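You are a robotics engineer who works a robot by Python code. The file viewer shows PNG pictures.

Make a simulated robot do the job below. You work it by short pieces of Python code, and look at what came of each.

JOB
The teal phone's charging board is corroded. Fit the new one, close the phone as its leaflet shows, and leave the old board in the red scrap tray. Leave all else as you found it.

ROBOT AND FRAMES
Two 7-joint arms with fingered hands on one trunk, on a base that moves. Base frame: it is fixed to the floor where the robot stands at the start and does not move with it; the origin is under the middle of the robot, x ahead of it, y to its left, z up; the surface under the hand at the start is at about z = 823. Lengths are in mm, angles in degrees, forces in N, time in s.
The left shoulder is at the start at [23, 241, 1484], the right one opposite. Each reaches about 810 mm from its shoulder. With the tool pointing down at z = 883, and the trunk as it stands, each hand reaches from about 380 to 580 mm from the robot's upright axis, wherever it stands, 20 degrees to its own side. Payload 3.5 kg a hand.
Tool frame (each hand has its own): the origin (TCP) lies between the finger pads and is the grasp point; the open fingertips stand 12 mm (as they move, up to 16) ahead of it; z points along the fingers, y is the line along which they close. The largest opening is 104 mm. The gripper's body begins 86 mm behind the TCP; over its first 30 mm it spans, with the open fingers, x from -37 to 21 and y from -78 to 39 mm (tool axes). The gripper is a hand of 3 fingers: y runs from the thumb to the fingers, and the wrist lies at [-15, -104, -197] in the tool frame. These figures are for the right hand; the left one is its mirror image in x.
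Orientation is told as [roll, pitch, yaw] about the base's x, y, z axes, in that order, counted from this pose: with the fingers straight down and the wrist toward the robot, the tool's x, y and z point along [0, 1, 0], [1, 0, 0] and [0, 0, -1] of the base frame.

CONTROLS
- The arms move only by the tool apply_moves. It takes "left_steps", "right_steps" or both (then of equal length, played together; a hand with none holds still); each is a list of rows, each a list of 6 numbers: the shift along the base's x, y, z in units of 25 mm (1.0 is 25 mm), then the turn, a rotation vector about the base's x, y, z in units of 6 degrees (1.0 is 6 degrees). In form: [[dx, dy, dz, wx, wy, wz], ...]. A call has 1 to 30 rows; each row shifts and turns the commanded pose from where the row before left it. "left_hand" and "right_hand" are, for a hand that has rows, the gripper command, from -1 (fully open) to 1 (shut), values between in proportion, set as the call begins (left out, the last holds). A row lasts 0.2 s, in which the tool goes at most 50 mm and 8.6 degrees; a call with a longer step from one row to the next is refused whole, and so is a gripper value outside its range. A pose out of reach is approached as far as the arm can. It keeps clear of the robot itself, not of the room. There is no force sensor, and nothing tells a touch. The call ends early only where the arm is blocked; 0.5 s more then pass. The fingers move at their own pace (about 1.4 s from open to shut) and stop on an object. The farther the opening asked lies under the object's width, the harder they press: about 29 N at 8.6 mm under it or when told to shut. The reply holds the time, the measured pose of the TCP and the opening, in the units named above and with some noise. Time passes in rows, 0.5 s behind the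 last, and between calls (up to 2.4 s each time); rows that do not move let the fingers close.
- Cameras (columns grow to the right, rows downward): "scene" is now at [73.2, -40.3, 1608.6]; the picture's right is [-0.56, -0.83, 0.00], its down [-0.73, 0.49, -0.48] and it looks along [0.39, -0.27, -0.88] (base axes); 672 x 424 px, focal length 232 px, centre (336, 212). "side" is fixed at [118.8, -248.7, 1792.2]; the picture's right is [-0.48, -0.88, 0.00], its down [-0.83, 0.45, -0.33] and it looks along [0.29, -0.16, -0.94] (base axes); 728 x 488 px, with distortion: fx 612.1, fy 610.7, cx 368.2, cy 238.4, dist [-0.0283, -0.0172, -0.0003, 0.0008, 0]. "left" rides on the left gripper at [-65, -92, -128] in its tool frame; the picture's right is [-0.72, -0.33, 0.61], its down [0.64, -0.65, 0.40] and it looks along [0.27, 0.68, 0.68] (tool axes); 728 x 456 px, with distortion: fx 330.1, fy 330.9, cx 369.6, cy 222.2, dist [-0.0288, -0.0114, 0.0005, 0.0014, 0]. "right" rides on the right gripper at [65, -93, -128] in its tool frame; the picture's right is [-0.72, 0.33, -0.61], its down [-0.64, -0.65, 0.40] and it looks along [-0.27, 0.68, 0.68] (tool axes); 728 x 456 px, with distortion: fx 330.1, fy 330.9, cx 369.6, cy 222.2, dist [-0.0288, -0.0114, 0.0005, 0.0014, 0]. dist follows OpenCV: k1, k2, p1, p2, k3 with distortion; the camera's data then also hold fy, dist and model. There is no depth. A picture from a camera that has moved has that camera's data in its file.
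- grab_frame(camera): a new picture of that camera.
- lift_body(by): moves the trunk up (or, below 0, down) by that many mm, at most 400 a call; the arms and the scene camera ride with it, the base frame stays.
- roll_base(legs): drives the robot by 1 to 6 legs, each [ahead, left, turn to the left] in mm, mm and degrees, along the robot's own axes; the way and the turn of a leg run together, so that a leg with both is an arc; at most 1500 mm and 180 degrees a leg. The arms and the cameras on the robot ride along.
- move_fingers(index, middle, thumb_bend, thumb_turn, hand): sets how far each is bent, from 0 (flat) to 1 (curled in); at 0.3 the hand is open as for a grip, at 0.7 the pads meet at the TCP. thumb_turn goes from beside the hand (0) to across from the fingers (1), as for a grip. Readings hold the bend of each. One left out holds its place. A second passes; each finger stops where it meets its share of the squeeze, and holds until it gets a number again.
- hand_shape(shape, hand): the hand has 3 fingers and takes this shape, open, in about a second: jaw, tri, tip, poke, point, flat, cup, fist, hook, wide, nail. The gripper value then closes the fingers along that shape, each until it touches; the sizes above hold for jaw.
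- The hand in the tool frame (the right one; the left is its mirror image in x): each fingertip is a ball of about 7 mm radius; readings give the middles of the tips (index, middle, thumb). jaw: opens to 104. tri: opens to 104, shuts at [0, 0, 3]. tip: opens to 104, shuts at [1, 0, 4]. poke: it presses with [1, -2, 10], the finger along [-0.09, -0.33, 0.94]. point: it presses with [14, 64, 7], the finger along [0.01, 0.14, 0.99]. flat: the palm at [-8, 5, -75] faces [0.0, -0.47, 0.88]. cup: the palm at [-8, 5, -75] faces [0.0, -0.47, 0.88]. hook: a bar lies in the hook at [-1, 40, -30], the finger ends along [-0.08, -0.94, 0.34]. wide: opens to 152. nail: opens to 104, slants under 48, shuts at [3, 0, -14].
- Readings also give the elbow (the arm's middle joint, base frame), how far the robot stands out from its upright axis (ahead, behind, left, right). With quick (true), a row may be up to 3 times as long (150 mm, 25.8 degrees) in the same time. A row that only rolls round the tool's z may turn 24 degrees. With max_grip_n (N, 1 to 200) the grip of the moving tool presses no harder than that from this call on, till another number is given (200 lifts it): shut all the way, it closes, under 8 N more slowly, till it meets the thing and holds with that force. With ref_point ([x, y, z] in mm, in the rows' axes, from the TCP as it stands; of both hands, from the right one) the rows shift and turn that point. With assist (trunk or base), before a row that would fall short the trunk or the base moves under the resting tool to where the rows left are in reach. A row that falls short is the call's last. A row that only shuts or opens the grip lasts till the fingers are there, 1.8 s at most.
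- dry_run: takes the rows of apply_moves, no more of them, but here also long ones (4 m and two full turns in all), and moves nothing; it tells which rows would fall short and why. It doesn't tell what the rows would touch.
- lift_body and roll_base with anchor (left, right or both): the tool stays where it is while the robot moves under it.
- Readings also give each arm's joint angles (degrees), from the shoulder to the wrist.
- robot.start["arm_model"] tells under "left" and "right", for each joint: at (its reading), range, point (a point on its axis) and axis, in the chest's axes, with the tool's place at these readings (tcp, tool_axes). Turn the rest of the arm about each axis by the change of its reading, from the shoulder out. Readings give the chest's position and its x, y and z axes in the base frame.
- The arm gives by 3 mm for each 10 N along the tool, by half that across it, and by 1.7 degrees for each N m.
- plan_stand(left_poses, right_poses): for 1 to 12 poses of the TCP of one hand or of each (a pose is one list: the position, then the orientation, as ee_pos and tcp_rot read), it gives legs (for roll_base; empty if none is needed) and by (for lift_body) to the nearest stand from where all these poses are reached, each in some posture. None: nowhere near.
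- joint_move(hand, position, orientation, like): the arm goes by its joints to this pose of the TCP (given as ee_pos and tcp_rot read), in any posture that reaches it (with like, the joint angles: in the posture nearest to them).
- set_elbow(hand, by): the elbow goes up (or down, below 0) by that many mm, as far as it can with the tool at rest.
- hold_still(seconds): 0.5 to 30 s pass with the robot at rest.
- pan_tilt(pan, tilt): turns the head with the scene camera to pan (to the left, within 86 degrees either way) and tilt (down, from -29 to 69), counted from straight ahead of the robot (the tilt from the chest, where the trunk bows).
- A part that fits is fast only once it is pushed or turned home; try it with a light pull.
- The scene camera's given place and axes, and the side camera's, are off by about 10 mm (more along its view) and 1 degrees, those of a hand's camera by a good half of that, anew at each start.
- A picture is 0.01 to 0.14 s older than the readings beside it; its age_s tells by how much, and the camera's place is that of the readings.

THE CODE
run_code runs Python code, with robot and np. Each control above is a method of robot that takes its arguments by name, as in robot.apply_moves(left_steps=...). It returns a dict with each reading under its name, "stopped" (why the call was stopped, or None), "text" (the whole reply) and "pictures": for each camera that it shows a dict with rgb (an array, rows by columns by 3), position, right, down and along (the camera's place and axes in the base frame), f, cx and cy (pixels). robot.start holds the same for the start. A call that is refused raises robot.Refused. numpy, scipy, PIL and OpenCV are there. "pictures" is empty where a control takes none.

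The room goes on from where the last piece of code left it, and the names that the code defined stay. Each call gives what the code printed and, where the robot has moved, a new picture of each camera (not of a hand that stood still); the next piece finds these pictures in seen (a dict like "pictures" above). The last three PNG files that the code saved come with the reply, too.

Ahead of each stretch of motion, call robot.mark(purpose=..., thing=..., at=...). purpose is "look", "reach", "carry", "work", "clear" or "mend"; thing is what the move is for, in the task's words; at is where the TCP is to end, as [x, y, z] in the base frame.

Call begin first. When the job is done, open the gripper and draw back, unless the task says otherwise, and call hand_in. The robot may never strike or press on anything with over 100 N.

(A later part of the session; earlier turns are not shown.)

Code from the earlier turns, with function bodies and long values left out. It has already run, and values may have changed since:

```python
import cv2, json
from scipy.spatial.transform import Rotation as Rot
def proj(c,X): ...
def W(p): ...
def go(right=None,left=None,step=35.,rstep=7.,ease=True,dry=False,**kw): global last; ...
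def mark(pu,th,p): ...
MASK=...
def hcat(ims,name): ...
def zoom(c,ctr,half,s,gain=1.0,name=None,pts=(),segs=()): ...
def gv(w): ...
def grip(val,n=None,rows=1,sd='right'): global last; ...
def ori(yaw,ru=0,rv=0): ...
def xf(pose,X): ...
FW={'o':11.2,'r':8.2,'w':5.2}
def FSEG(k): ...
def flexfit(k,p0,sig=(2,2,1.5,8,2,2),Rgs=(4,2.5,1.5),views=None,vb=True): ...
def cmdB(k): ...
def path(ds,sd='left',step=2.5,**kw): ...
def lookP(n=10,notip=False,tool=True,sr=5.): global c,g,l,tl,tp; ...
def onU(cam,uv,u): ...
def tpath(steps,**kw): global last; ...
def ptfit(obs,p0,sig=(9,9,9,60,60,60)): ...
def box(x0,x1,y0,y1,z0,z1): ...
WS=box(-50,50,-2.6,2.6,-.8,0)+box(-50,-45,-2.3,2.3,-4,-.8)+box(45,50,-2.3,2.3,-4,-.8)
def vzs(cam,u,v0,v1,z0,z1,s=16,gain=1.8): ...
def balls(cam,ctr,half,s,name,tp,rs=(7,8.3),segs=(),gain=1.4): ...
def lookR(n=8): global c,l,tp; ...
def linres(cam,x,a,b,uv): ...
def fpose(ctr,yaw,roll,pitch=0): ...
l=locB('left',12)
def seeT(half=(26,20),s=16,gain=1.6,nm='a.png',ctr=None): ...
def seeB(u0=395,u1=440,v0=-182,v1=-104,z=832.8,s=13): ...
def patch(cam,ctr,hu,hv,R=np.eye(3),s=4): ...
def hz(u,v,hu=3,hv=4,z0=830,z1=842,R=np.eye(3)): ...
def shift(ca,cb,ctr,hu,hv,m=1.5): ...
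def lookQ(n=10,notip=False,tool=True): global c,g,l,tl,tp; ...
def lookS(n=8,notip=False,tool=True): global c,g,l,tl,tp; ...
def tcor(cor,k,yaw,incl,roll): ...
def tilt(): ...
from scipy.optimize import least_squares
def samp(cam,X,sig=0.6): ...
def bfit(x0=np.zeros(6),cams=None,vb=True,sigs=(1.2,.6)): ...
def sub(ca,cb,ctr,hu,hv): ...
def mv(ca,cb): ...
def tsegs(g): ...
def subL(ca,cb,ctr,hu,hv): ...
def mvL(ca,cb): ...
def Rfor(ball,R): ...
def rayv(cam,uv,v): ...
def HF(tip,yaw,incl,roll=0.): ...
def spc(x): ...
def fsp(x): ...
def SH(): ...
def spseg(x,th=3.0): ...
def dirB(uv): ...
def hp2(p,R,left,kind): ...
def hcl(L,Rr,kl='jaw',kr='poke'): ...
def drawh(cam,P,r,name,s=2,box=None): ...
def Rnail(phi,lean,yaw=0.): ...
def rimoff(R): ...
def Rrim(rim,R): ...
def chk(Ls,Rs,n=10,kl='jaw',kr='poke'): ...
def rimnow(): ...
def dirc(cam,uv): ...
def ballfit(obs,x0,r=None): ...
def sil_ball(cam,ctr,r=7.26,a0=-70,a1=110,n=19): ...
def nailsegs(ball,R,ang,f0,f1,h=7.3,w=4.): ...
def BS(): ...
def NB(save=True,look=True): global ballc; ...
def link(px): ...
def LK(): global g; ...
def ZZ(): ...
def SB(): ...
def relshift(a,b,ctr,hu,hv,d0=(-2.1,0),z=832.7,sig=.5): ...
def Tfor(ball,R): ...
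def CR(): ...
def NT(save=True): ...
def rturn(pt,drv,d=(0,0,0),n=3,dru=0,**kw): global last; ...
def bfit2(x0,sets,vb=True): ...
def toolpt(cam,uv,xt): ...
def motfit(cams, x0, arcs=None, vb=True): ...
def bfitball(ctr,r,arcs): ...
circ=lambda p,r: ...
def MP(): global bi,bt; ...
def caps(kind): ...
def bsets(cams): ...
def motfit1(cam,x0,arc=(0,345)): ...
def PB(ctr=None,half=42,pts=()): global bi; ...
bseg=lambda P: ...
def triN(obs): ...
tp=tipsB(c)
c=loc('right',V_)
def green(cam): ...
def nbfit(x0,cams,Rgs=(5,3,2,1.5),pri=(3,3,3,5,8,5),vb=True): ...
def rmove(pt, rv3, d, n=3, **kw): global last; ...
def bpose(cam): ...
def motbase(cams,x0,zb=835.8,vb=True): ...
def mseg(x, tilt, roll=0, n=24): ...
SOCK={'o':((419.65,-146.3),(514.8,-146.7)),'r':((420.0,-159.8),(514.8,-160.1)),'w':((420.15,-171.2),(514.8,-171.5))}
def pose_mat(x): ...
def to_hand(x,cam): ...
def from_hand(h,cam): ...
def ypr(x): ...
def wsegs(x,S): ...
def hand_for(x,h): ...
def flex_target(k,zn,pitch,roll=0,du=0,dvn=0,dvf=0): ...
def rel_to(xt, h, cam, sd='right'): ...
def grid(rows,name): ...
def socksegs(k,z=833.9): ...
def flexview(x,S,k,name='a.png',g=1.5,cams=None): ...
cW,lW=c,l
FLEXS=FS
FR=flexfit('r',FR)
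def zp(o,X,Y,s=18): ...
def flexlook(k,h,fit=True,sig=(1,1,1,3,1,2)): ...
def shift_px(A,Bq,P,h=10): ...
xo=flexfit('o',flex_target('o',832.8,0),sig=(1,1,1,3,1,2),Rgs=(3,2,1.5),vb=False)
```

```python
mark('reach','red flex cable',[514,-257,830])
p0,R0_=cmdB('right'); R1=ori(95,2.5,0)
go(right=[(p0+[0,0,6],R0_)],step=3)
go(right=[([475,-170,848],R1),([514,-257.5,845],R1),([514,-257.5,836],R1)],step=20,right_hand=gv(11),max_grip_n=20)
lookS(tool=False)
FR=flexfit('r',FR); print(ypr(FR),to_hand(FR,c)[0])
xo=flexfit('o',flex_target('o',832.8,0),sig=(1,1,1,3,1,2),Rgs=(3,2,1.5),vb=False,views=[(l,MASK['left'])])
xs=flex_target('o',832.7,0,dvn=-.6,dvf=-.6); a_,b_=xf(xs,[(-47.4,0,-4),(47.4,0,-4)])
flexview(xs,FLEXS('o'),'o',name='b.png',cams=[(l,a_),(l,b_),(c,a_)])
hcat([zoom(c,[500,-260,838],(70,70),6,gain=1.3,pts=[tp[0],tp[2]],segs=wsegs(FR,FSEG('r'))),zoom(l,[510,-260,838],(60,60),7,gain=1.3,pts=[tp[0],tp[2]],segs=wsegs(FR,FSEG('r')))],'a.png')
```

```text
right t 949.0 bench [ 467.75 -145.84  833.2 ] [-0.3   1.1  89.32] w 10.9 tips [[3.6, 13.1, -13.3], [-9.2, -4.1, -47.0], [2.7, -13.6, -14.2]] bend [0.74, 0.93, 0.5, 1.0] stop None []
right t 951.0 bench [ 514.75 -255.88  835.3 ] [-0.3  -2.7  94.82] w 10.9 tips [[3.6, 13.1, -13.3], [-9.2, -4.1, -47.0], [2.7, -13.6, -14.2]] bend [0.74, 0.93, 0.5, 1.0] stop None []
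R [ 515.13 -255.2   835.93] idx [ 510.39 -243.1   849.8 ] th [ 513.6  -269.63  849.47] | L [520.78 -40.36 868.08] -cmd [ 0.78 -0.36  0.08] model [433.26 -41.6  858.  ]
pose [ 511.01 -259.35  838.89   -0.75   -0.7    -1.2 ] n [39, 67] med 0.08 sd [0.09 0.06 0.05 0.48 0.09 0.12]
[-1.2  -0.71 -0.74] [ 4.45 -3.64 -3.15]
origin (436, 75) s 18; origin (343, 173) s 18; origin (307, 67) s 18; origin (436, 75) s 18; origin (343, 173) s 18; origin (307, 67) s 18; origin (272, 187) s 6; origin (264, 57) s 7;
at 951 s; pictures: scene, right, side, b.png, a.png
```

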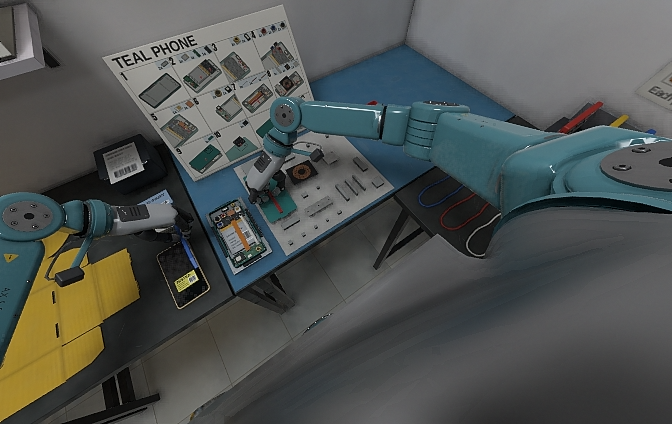

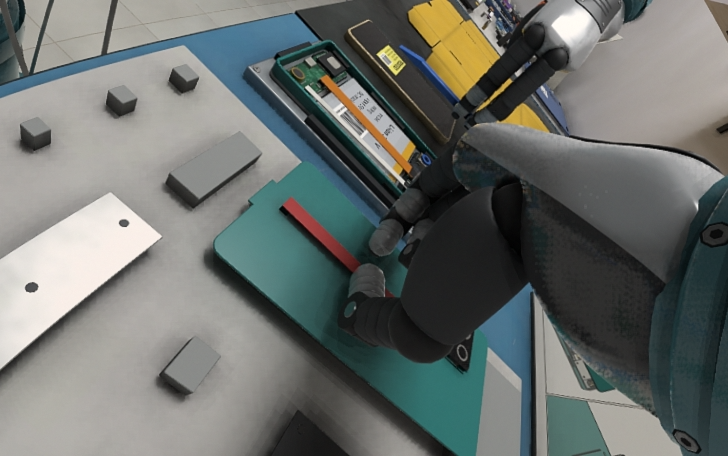

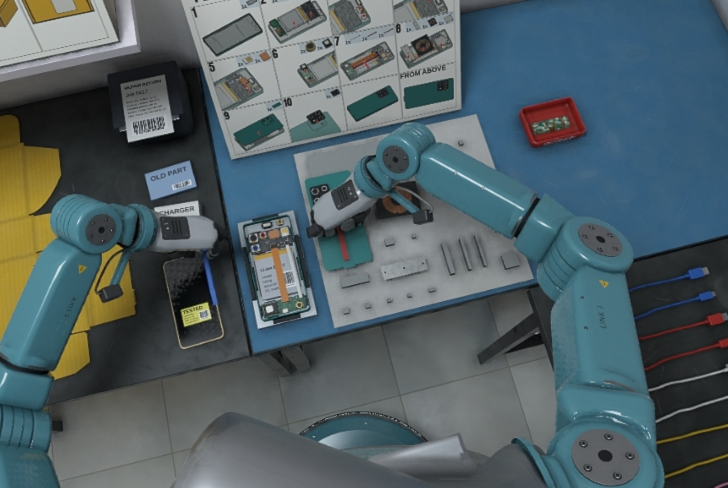

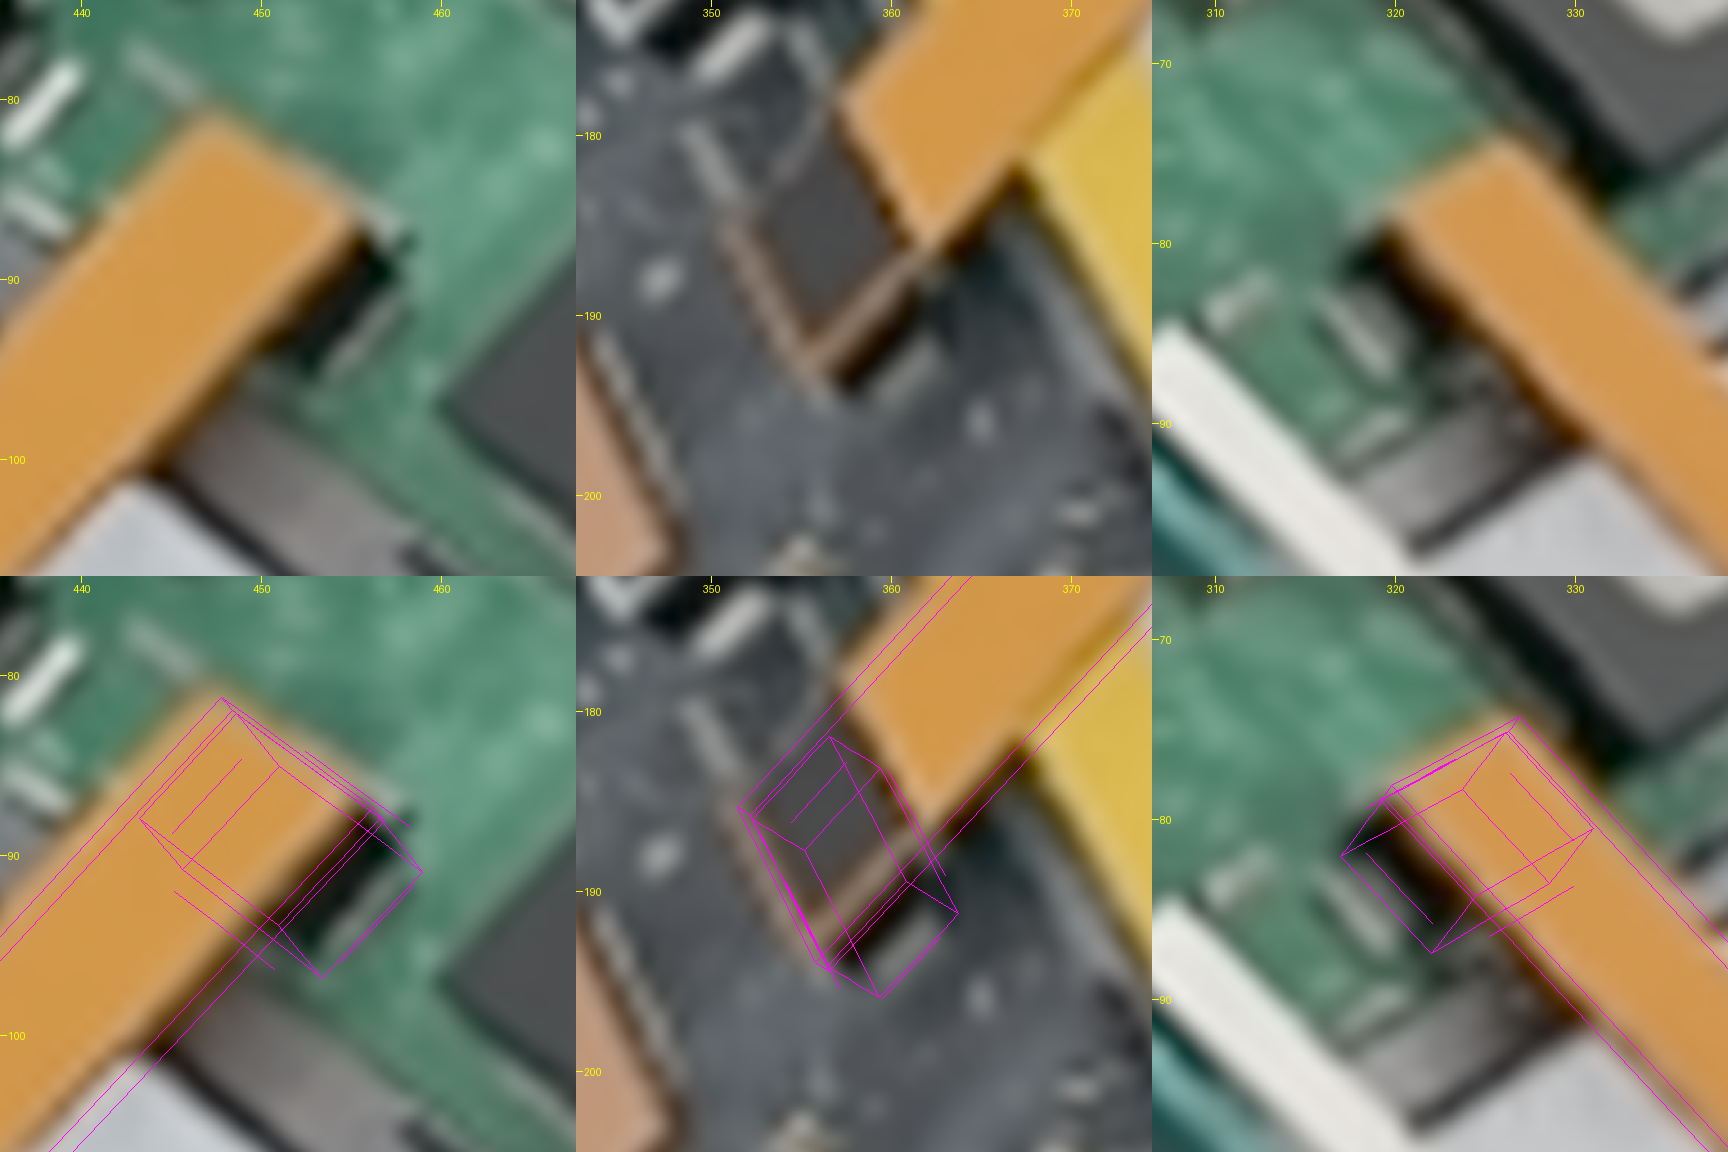

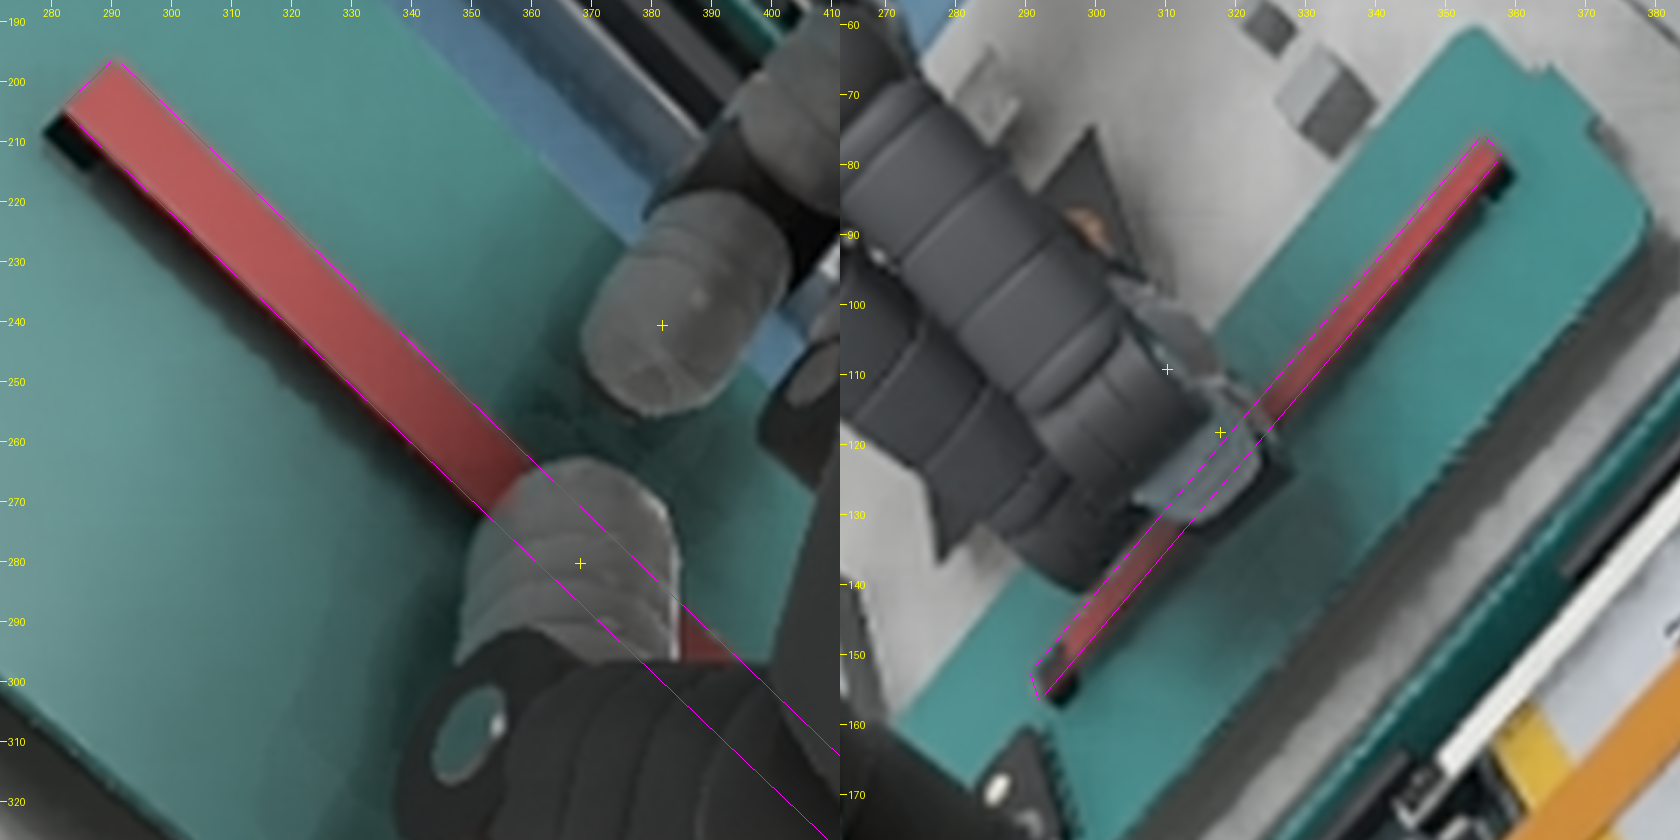

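```python
for k in SOCK: SOCK[k]=tuple((u,v-0.75) for u,v in SOCK[k])
path([(11,-1.9,-1.5),(0,0,-4.7)],sd='right',step=4)
lookS(tool=False); print(to_hand(FR,c)[0])
```

```text
right t 952.1 bench [ 525.85 -257.18  829.6 ] [-0.3  -2.7  94.82] w 10.9 tips [[3.6, 13.1, -13.3], [-9.2, -4.1, -47.0], [2.7, -13.6, -14.2]] bend [0.74, 0.93, 0.5, 1.0] stop None []
R [ 526.41 -256.82  831.09] idx [ 521.66 -244.72  844.97] th [ 524.88 -271.26  844.62] | L [520.66 -40.43 868.18] -cmd [ 0.66 -0.43  0.18] model [433.14 -41.64 858.08]
[15.52 -0.82 -7.93]
at 952 s; pictures: scene, right, side
```

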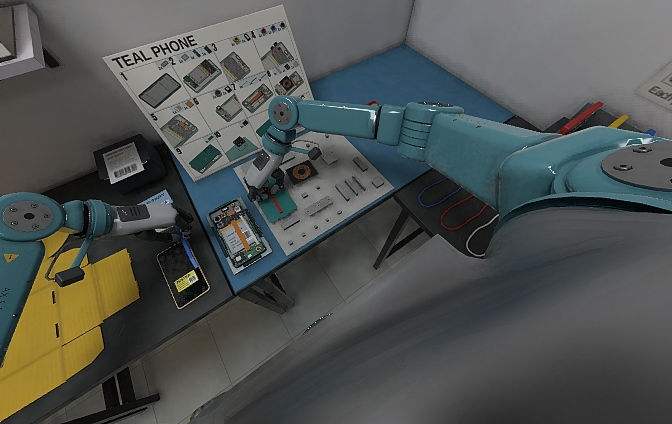

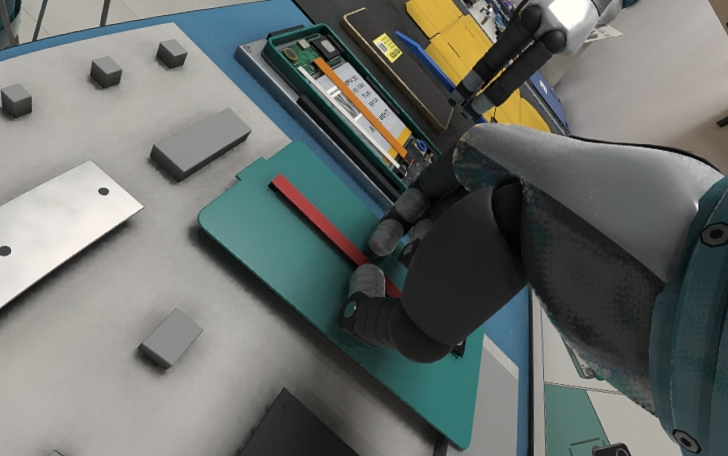

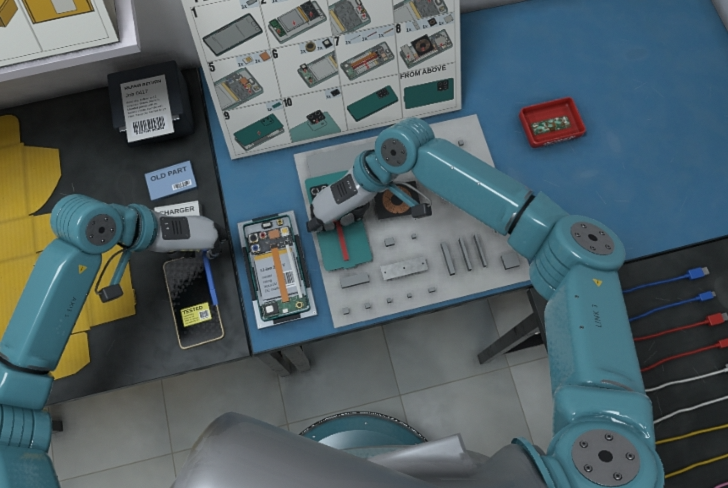

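```python
import time
lookS(tool=False)
h=to_hand(FR,c); print(h[0].round(2), np.degrees(Rot.from_matrix(h[1]).as_rotvec()).round(1))
mark('reach','red flex cable',c['tcp']+[0,0,-1.4])
path([(0,0,-1.4)],sd='right',step=1.)
lookS(tool=False)
h=to_hand(FR,c); print(h[0].round(2))
flexview(FR,FLEXS('r'),'r',cams=[(c,FR[:3]+[15,0,0]),(l,FR[:3]+[15,0,0])])
```

```text
R [ 526.41 -256.81  831.09] idx [ 521.66 -244.72  844.97] th [ 524.88 -271.25  844.62] | L [520.66 -40.43 868.18] -cmd [ 0.66 -0.43  0.18] model [433.14 -41.63 858.09]
[15.52 -0.82 -7.93] [ -9.6 179.2   5.5]
right t 952.8 bench [ 526.02 -257.45  828.4 ] [-0.3  -2.6  94.92] w 10.9 tips [[3.6, 13.1, -13.3], [-9.2, -4.1, -47.0], [2.7, -13.6, -14.2]] bend [0.74, 0.93, 0.5, 1.0] stop None []
R [ 526.49 -257.62  829.57] idx [ 521.75 -245.51  843.44] th [ 524.93 -272.05  843.11] | L [520.66 -40.47 868.18] -cmd [ 0.66 -0.47  0.18] model [433.14 -41.69 858.1 ]
[15.51  0.04 -9.43]
origin (357, 251) s 18; origin (297, 114) s 18; origin (357, 251) s 18; origin (297, 114) s 18;
at 953 s; pictures: scene, side, a.png
```

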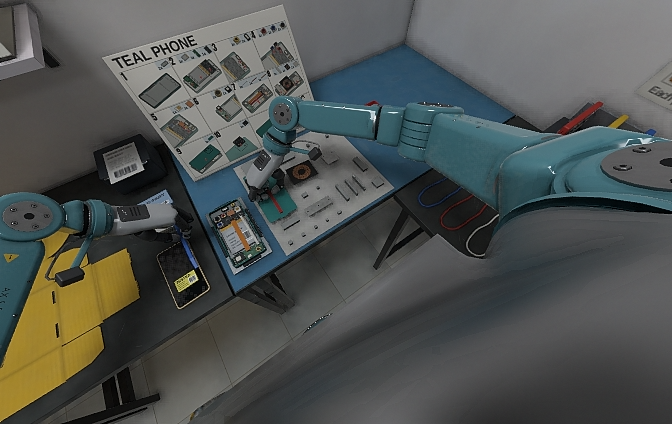

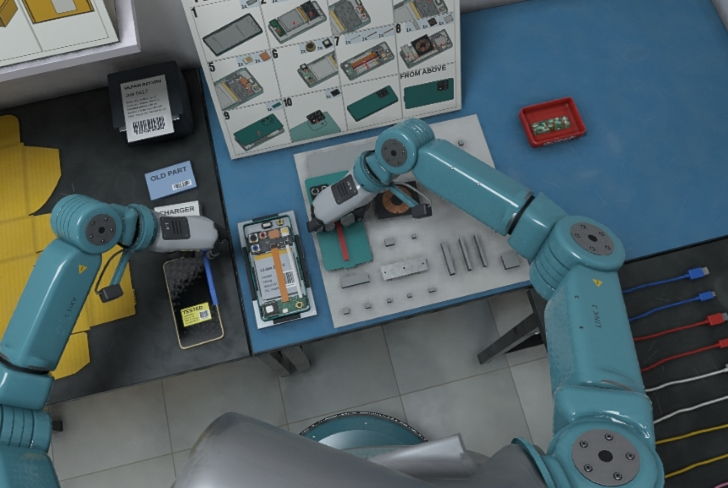

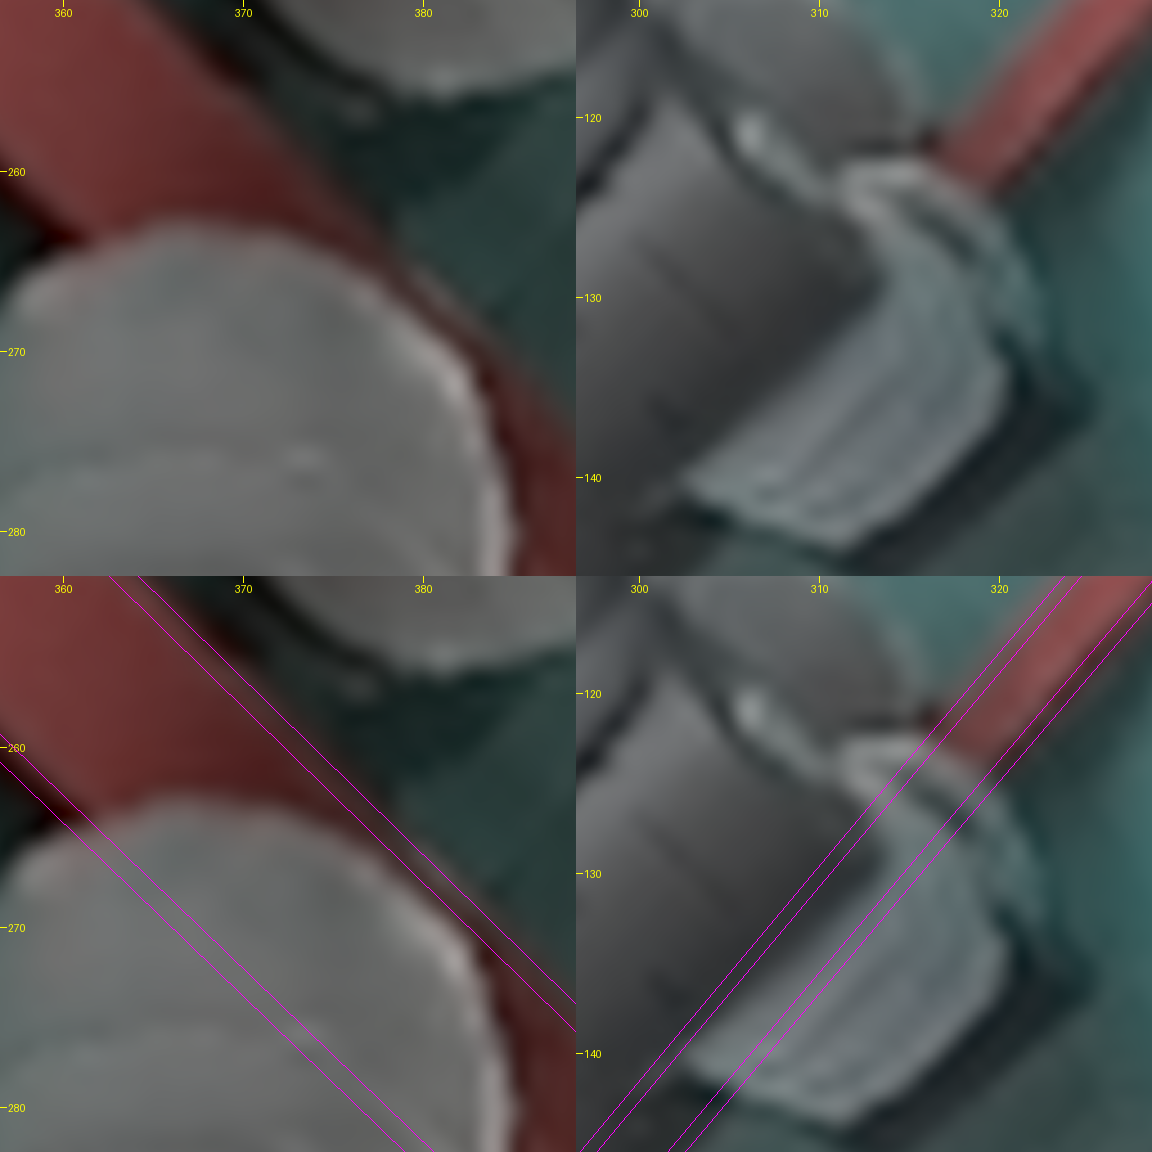

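```python
grip(1,5,rows=6)
lookS(tool=False)
FR1=flexfit('r',FR,sig=(1,1.5,1,3,1,2),Rgs=(3,2,1.5),vb=False); print(FR1.round(2),ypr(FR1)); HR=to_hand(FR1,c); print(HR[0].round(2))
mark('carry','red flex cable',c['tcp']+[0,0,6])
path([(0,0,6)],sd='right',step=2.)
lookS(tool=False); x=from_hand(HR,c); print('carried',x.round(2),ypr(x))
x=flexfit('r',x,sig=(1,1.5,2,4,2,3),Rgs=(4,3,2,1.5),vb=False); print('fit',x.round(2),ypr(x))
a,b=xf(x,[(-47.4,0,-4),(47.4,0,-4)])
flexview(x,FLEXS('r'),'r',cams=[(c,a),(c,x[:3]+[10,0,0]),(l,a)])
```

```text
right t 954.6 bench [ 526.12 -257.42  828.9 ] [-0.4  -2.6  95.02] w 2.2 tips [[3.4, 5.4, -13.5], [-9.1, -4.4, -57.1], [3.1, -9.6, -16.4]] bend [0.76, 0.99, 0.5, 1.0] stop None []
R [ 526.58 -257.41  829.99] idx [ 522.69 -252.95  843.7 ] th [ 524.26 -267.99  845.91] | L [520.7  -40.35 868.28] -cmd [ 0.7  -0.35  0.28] model [433.18 -41.56 858.19]
[ 510.8  -261.29  837.99   22.68   -2.19    1.16] [ 0.7  -2.36 22.67]
[16.   -2.14 -8.22]
right t 955.6 bench [ 526.08 -256.5   834.6 ] [-0.3  -2.6  94.92] w 2.1 tips [[3.4, 5.4, -13.5], [-9.1, -4.4, -57.1], [3.1, -9.6, -16.4]] bend [0.76, 0.99, 0.5, 1.0] stop None []
R [ 526.86 -256.59  835.36] idx [ 522.97 -252.12  849.07] th [ 524.55 -267.16  851.29] | L [520.67 -40.44 868.19] -cmd [ 0.67 -0.44  0.19] model [433.15 -41.67 858.12]
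carried [ 511.08 -260.47  843.37   22.64   -2.17    1.2 ] [ 0.75 -2.35 22.62]
fit [ 511.07 -261.16  843.72   26.46   -2.25    1.12] [ 0.57 -2.42 26.45]
origin (257, 171) s 18; origin (347, 248) s 18; origin (338, 64) s 18; origin (257, 171) s 18; origin (347, 248) s 18; origin (338, 64) s 18;
at 956 s; pictures: scene, right, side, a.png
```

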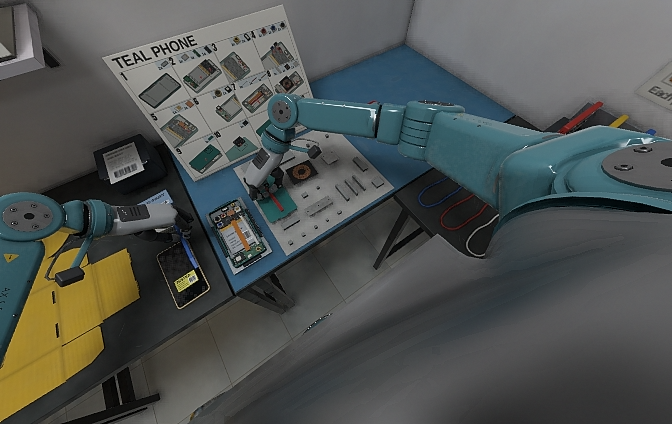

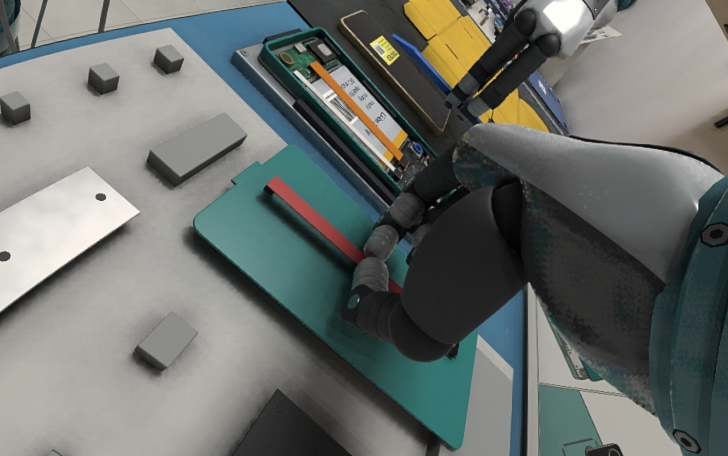

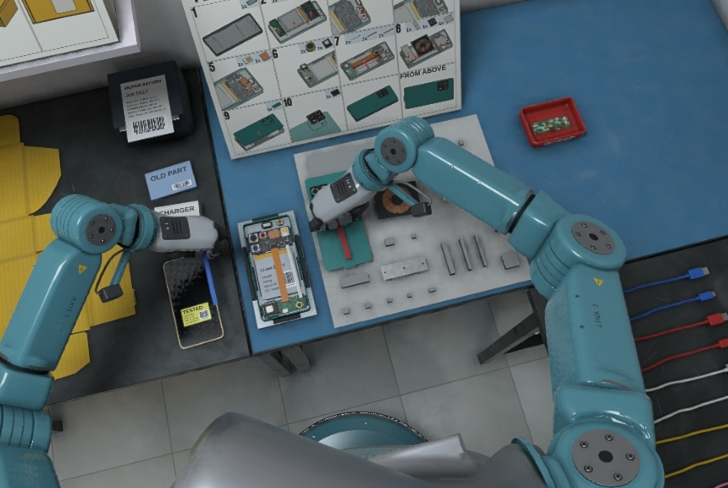

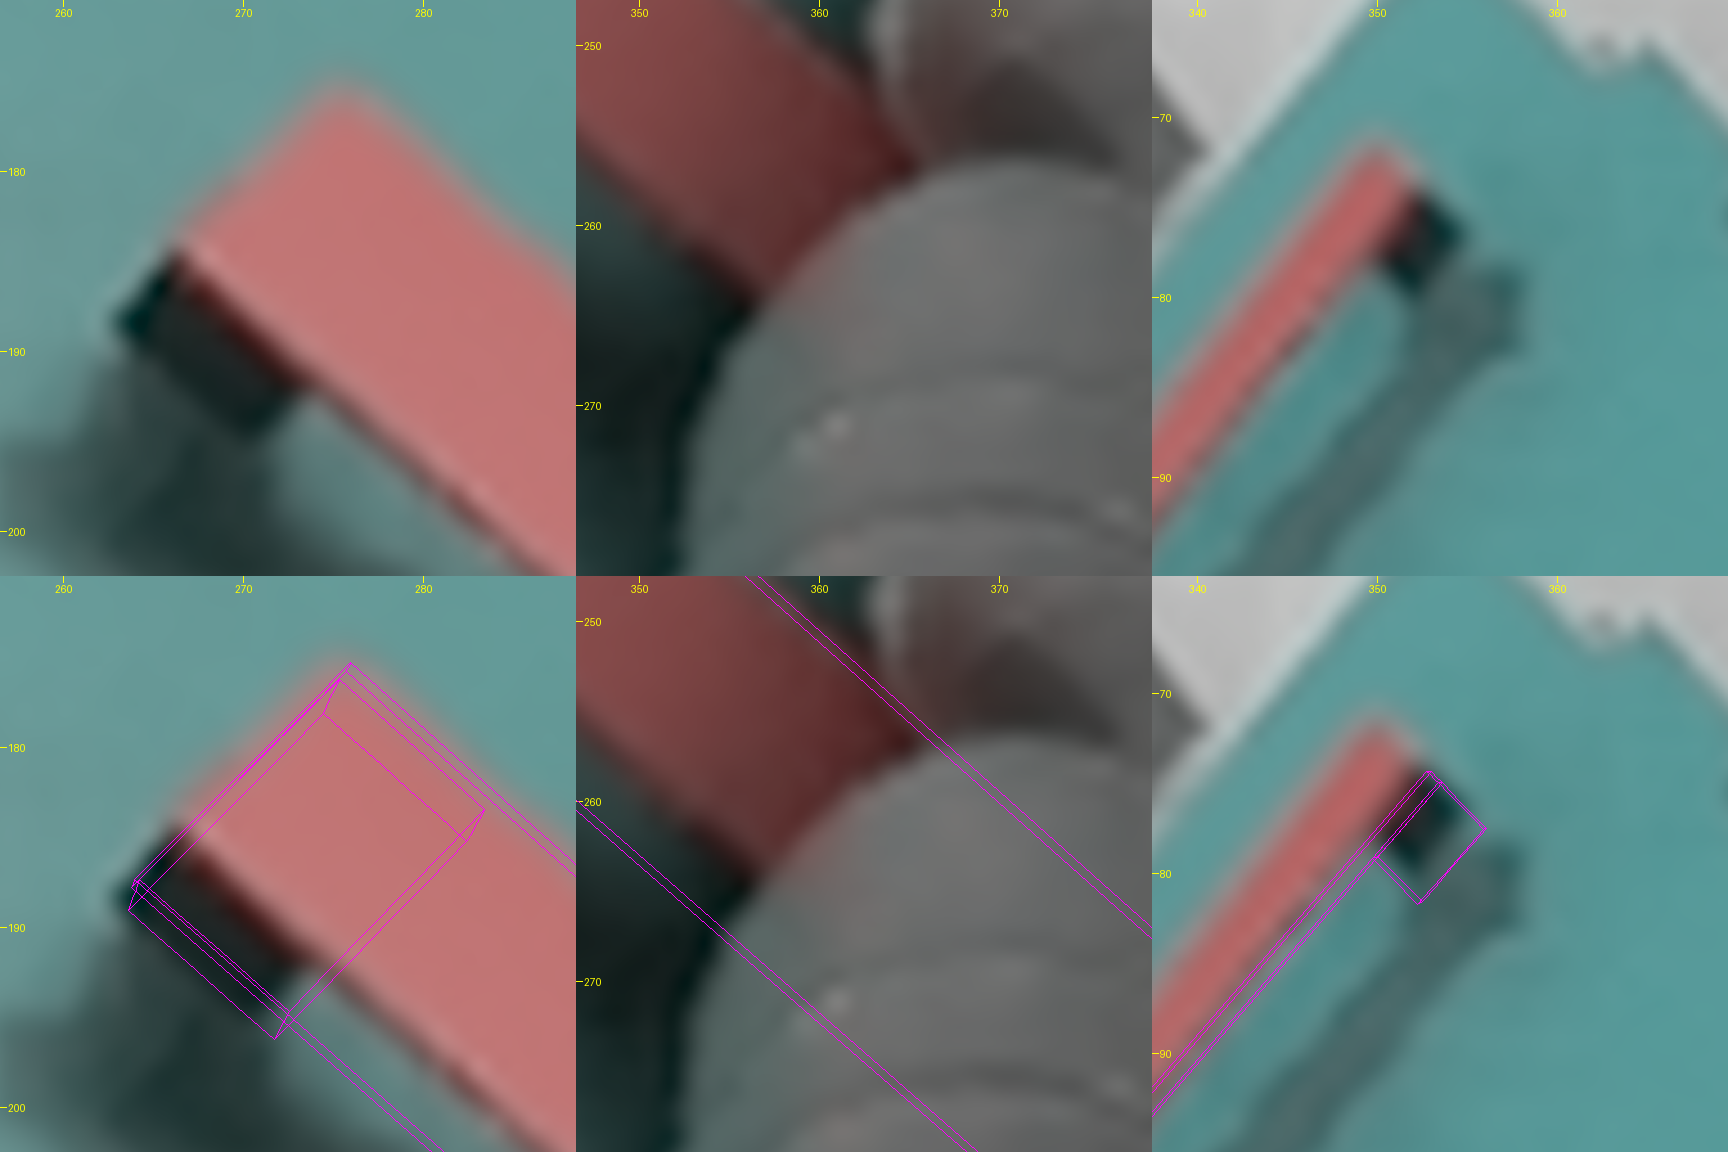

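```python
res=[]
for roll in (0,8):
  for dz in (1,2.5):
    x0=fpose([511,-260.5,843.7+dz],0.3,roll,0)
    x=flexfit('r',x0,sig=(1,1.5,2,3,2,3),Rgs=(4,3,2,1.5),vb=False); print(roll,dz,x[:3].round(2),ypr(x)); res.append(x)
x=res[1]
a,b=xf(x,[(-47.4,0,-4),(47.4,0,-4)])
flexview(x,FLEXS('r'),'r',cams=[(c,a),(c,x[:3]+[10,0,0]),(l,a)])
```

```text
0 1 [ 511.18 -260.25  844.3 ] [ 2.48 -0.49  0.64]
0 2.5 [ 511.13 -261.44  845.54] [ 0.4  -2.65 -0.56]
8 1 [ 511.18 -260.25  844.3 ] [ 2.48 -0.49  0.89]
8 2.5 [ 511.16 -260.57  845.82] [ 2.52 -0.26 23.06]
origin (256, 172) s 18; origin (349, 248) s 18; origin (337, 62) s 18; origin (256, 172) s 18; origin (349, 248) s 18; origin (337, 62) s 18;
at 956 s; pictures: a.png
```

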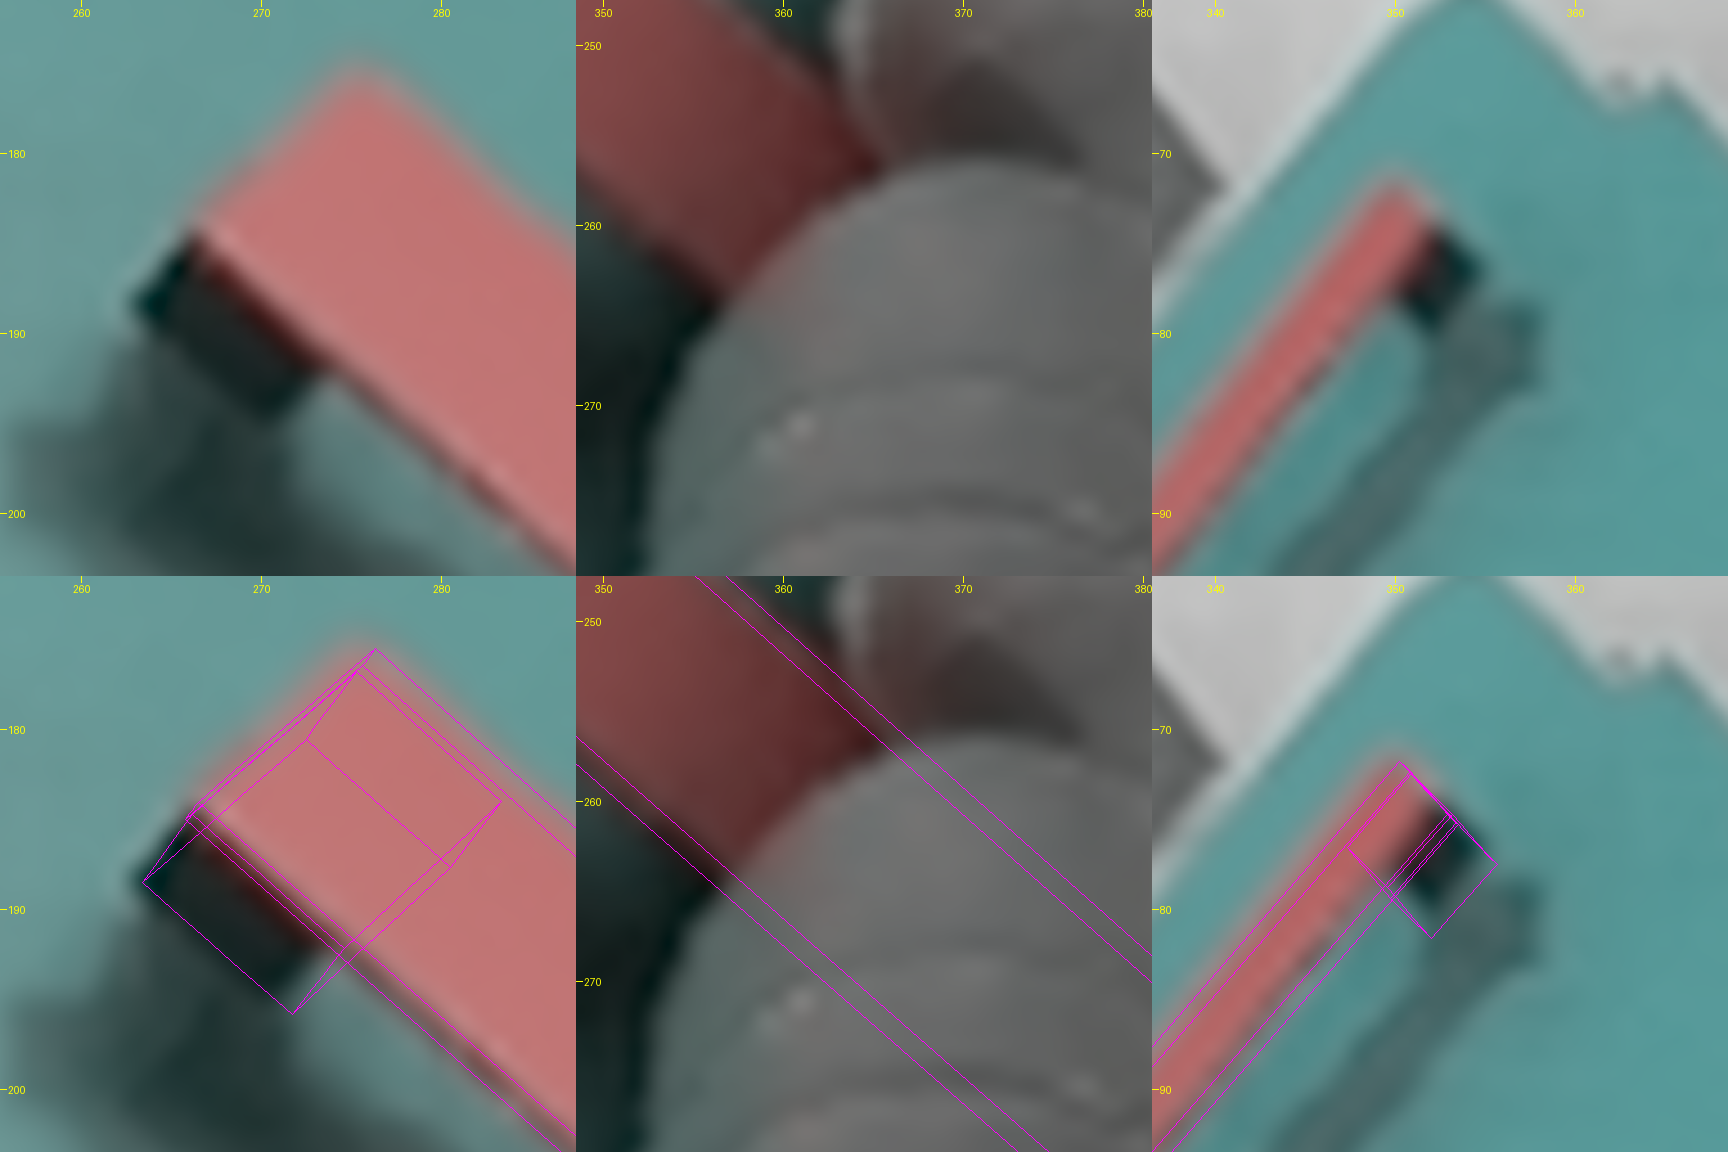

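```python
print(WS)
print(np.array(FSEG('r')).round(2) if not isinstance(FSEG('r'),dict) else FSEG('r'))
```

```text
[((-50, -2.6, 0), (-50, -2.6, -0.8)), ((-50, 2.6, -0.8), (-50, -2.6, -0.8)), ((-50, 2.6, 0), (-50, -2.6, 0)), ((-50, 2.6, 0), (-50, 2.6, -0.8)), ((50, -2.6, -0.8), (-50, -2.6, -0.8)), ((50, -2.6, 0), (-50, -2.6, 0)), ((50, -2.6, 0), (50, -2.6, -0.8)), ((50, 2.6, -0.8), (-50, 2.6, -0.8)), ((50, 2.6, -0.8), (50, -2.6, -0.8)), ((50, 2.6, 0), (-50, 2.6, 0)), ((50, 2.6, 0), (50, -2.6, 0)), ((50, 2.6, 0), (50, 2.6, -0.8)), ((-50, -2.3, -0.8), (-50, -2.3, -4)), ((-50, 2.3, -4), (-50, -2.3, -4)), ((-50, 2.3, -0.8), (-50, -2.3, -0.8)), ((-50, 2.3, -0.8), (-50, 2.3, -4)), ((-45, -2.3, -4), (-50, -2.3, -4)), ((-45, -2.3, -0.8), (-50, -2.3, -0.8)), ((-45, -2.3, -0.8), (-45, -2.3, -4)), ((-45, 2.3, -4), (-50, 2.3, -4)), ((-45, 2.3, -4), (-45, -2.3, -4)), ((-45, 2.3, -0.8), (-50, 2.3, -0.8)), ((-45, 2.3, -0.8), (-45, -2.3, -0.8)), ((-45, 2.3, -0.8), (-45, 2.3, -4)), ((45, -2.3, -0.8), (45, -2.3, -4)), ((45, 2.3, -4), (45, -2.3, -4)), ((45, 2.3, -0.8), (45, -2.3, -0.8)), ((45, 2.3, -0.8), (45, 2.3, -4)), ((50, -2.3, -4), (45, -2.3, -4)), ((50, -2.3, -0.8), (45, -2.3, -0.8)), ((50, -2.3, -0.8), (50, -2.3, -4)), ((50, 2.3, -4), (45, 2.3, -4)), ((50, 2.3, -4), (50, -2.3, -4)), ((50, 2.3, -0.8), (45, 2.3, -0.8)), ((50, 2.3, -0.8), (50, -2.3, -0.8)), ((50, 2.3, -0.8), (50, 2.3, -4))]
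[[[-50.3  -3.3   0. ]
  [-50.3   3.3   0. ]]

 [[ 50.3  -3.3   0. ]
  [ 50.3   3.3   0. ]]

 [[-49.5  -4.1   0. ]
  [ 49.5  -4.1   0. ]]

 [[-49.5   4.1   0. ]
  [ 49.5   4.1   0. ]]]
at 956 s; pictures: none, as the robot has not moved
```

```python
from scipy.ndimage import map_coordinates
def redfit(x0,cams,sig=(1.5,2,2,6,3,3),Rgs=(5,3,2.5),vb=True):
    x=np.array(x0,float); p0=x.copy(); w=FW['r']/2
    for Rg in Rgs:
        ob=[]
        for cm,m in cams:
            im=cm.get('fl',cm['rgb']).astype(float); red=(im[...,0]-im[...,1])/(im[...,0]+im[...,1]+30)
            X=[];uv=[];nr=[]
            cand=[((u,s*w),(0,s)) for u in np.arange(-47,48,2.) for s in(-1,1)]+[((s*50.3,v),(s,0)) for s in(-1,1) for v in(-2,-1,0,1,2)]
            for (u,v),o in cand:
                ctr=proj(cm,W(xf(x,[(u-o[0],v-o[1],0)])))[0]
                q=proj(cm,W(xf(x,[(u,v,0),(u,v,-.8),(u+o[1],v-o[0],0)])))
                if not(8<q[0,0]<720 and 8<q[0,1]<448) or (m is not None and m[int(q[0,1]),int(q[0,0])]): continue
                t=q[2]-q[0]; t/=np.linalg.norm(t); n=np.array([-t[1],t[0]]); n*=np.sign(n@(q[0]-ctr))
                k=int(n@(q[1]-q[0])>0)
                ss=np.arange(-Rg,Rg+.01,.25); P=q[k]+ss[:,None]*n; pr=map_coordinates(red,[P[:,1],P[:,0]],order=1)
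                i0=np.argmax(pr)
                if pr[i0]<.15: continue
                lo=pr[i0:].min()
                if lo>pr[i0]-.15: continue
                th=(pr[i0]+lo)/2; j=i0+np.argmax(pr[i0:]<th); s_=ss[j-1]+.25*(pr[j-1]-th)/(pr[j-1]-pr[j])
                X.append((u,v,-.8*k)); uv.append(q[k]+n*s_); nr.append(n)
            if X: ob.append((cm,np.array(X),np.array(uv),np.array(nr)))
        def f(x):
            r=np.concatenate([((proj(cm,W(xf(x,X)))-uv)*nr).sum(1)/.35 for cm,X,uv,nr in ob])
            return np.r_[np.sign(r)*np.sqrt(np.log1p(r*r/2)*2),(x-p0)/sig]
        s=least_squares(f,x); x=s.x
    if vb: print('red',x[:3].round(2),ypr(x),'n',[len(o[1]) for o in ob],'med %.2f'%(np.median(np.abs(s.fun[:-6]))*.35),xf(x,[(-47.4,0,-4),(47.4,0,-4)]).round(2).tolist())
    return x
for roll in (0,10):
    x=redfit(fpose([511,-260.5,845],1,roll,0),[(c,MASK['right']),(l,MASK['left'])])
a,b=xf(x,[(-47.4,0,-4),(47.4,0,-4)])
flexview(x,FLEXS('r'),'r',cams=[(c,a),(c,x[:3]+[10,0,0]),(l,a)])
```

```text
red [ 511.09 -260.32  844.4 ] [ 2.64 -0.3   0.54] n [61, 72] med 0.06 [[463.76, -262.46, 840.16], [558.45, -258.09, 840.65]]
red [ 511.09 -260.32  844.4 ] [ 2.64 -0.3   0.6 ] n [61, 72] med 0.06 [[463.76, -262.46, 840.16], [558.45, -258.09, 840.65]]
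origin (256, 172) s 18; origin (348, 247) s 18; origin (336, 61) s 18; origin (256, 172) s 18; origin (348, 247) s 18; origin (336, 61) s 18;
at 956 s; pictures: a.png
```

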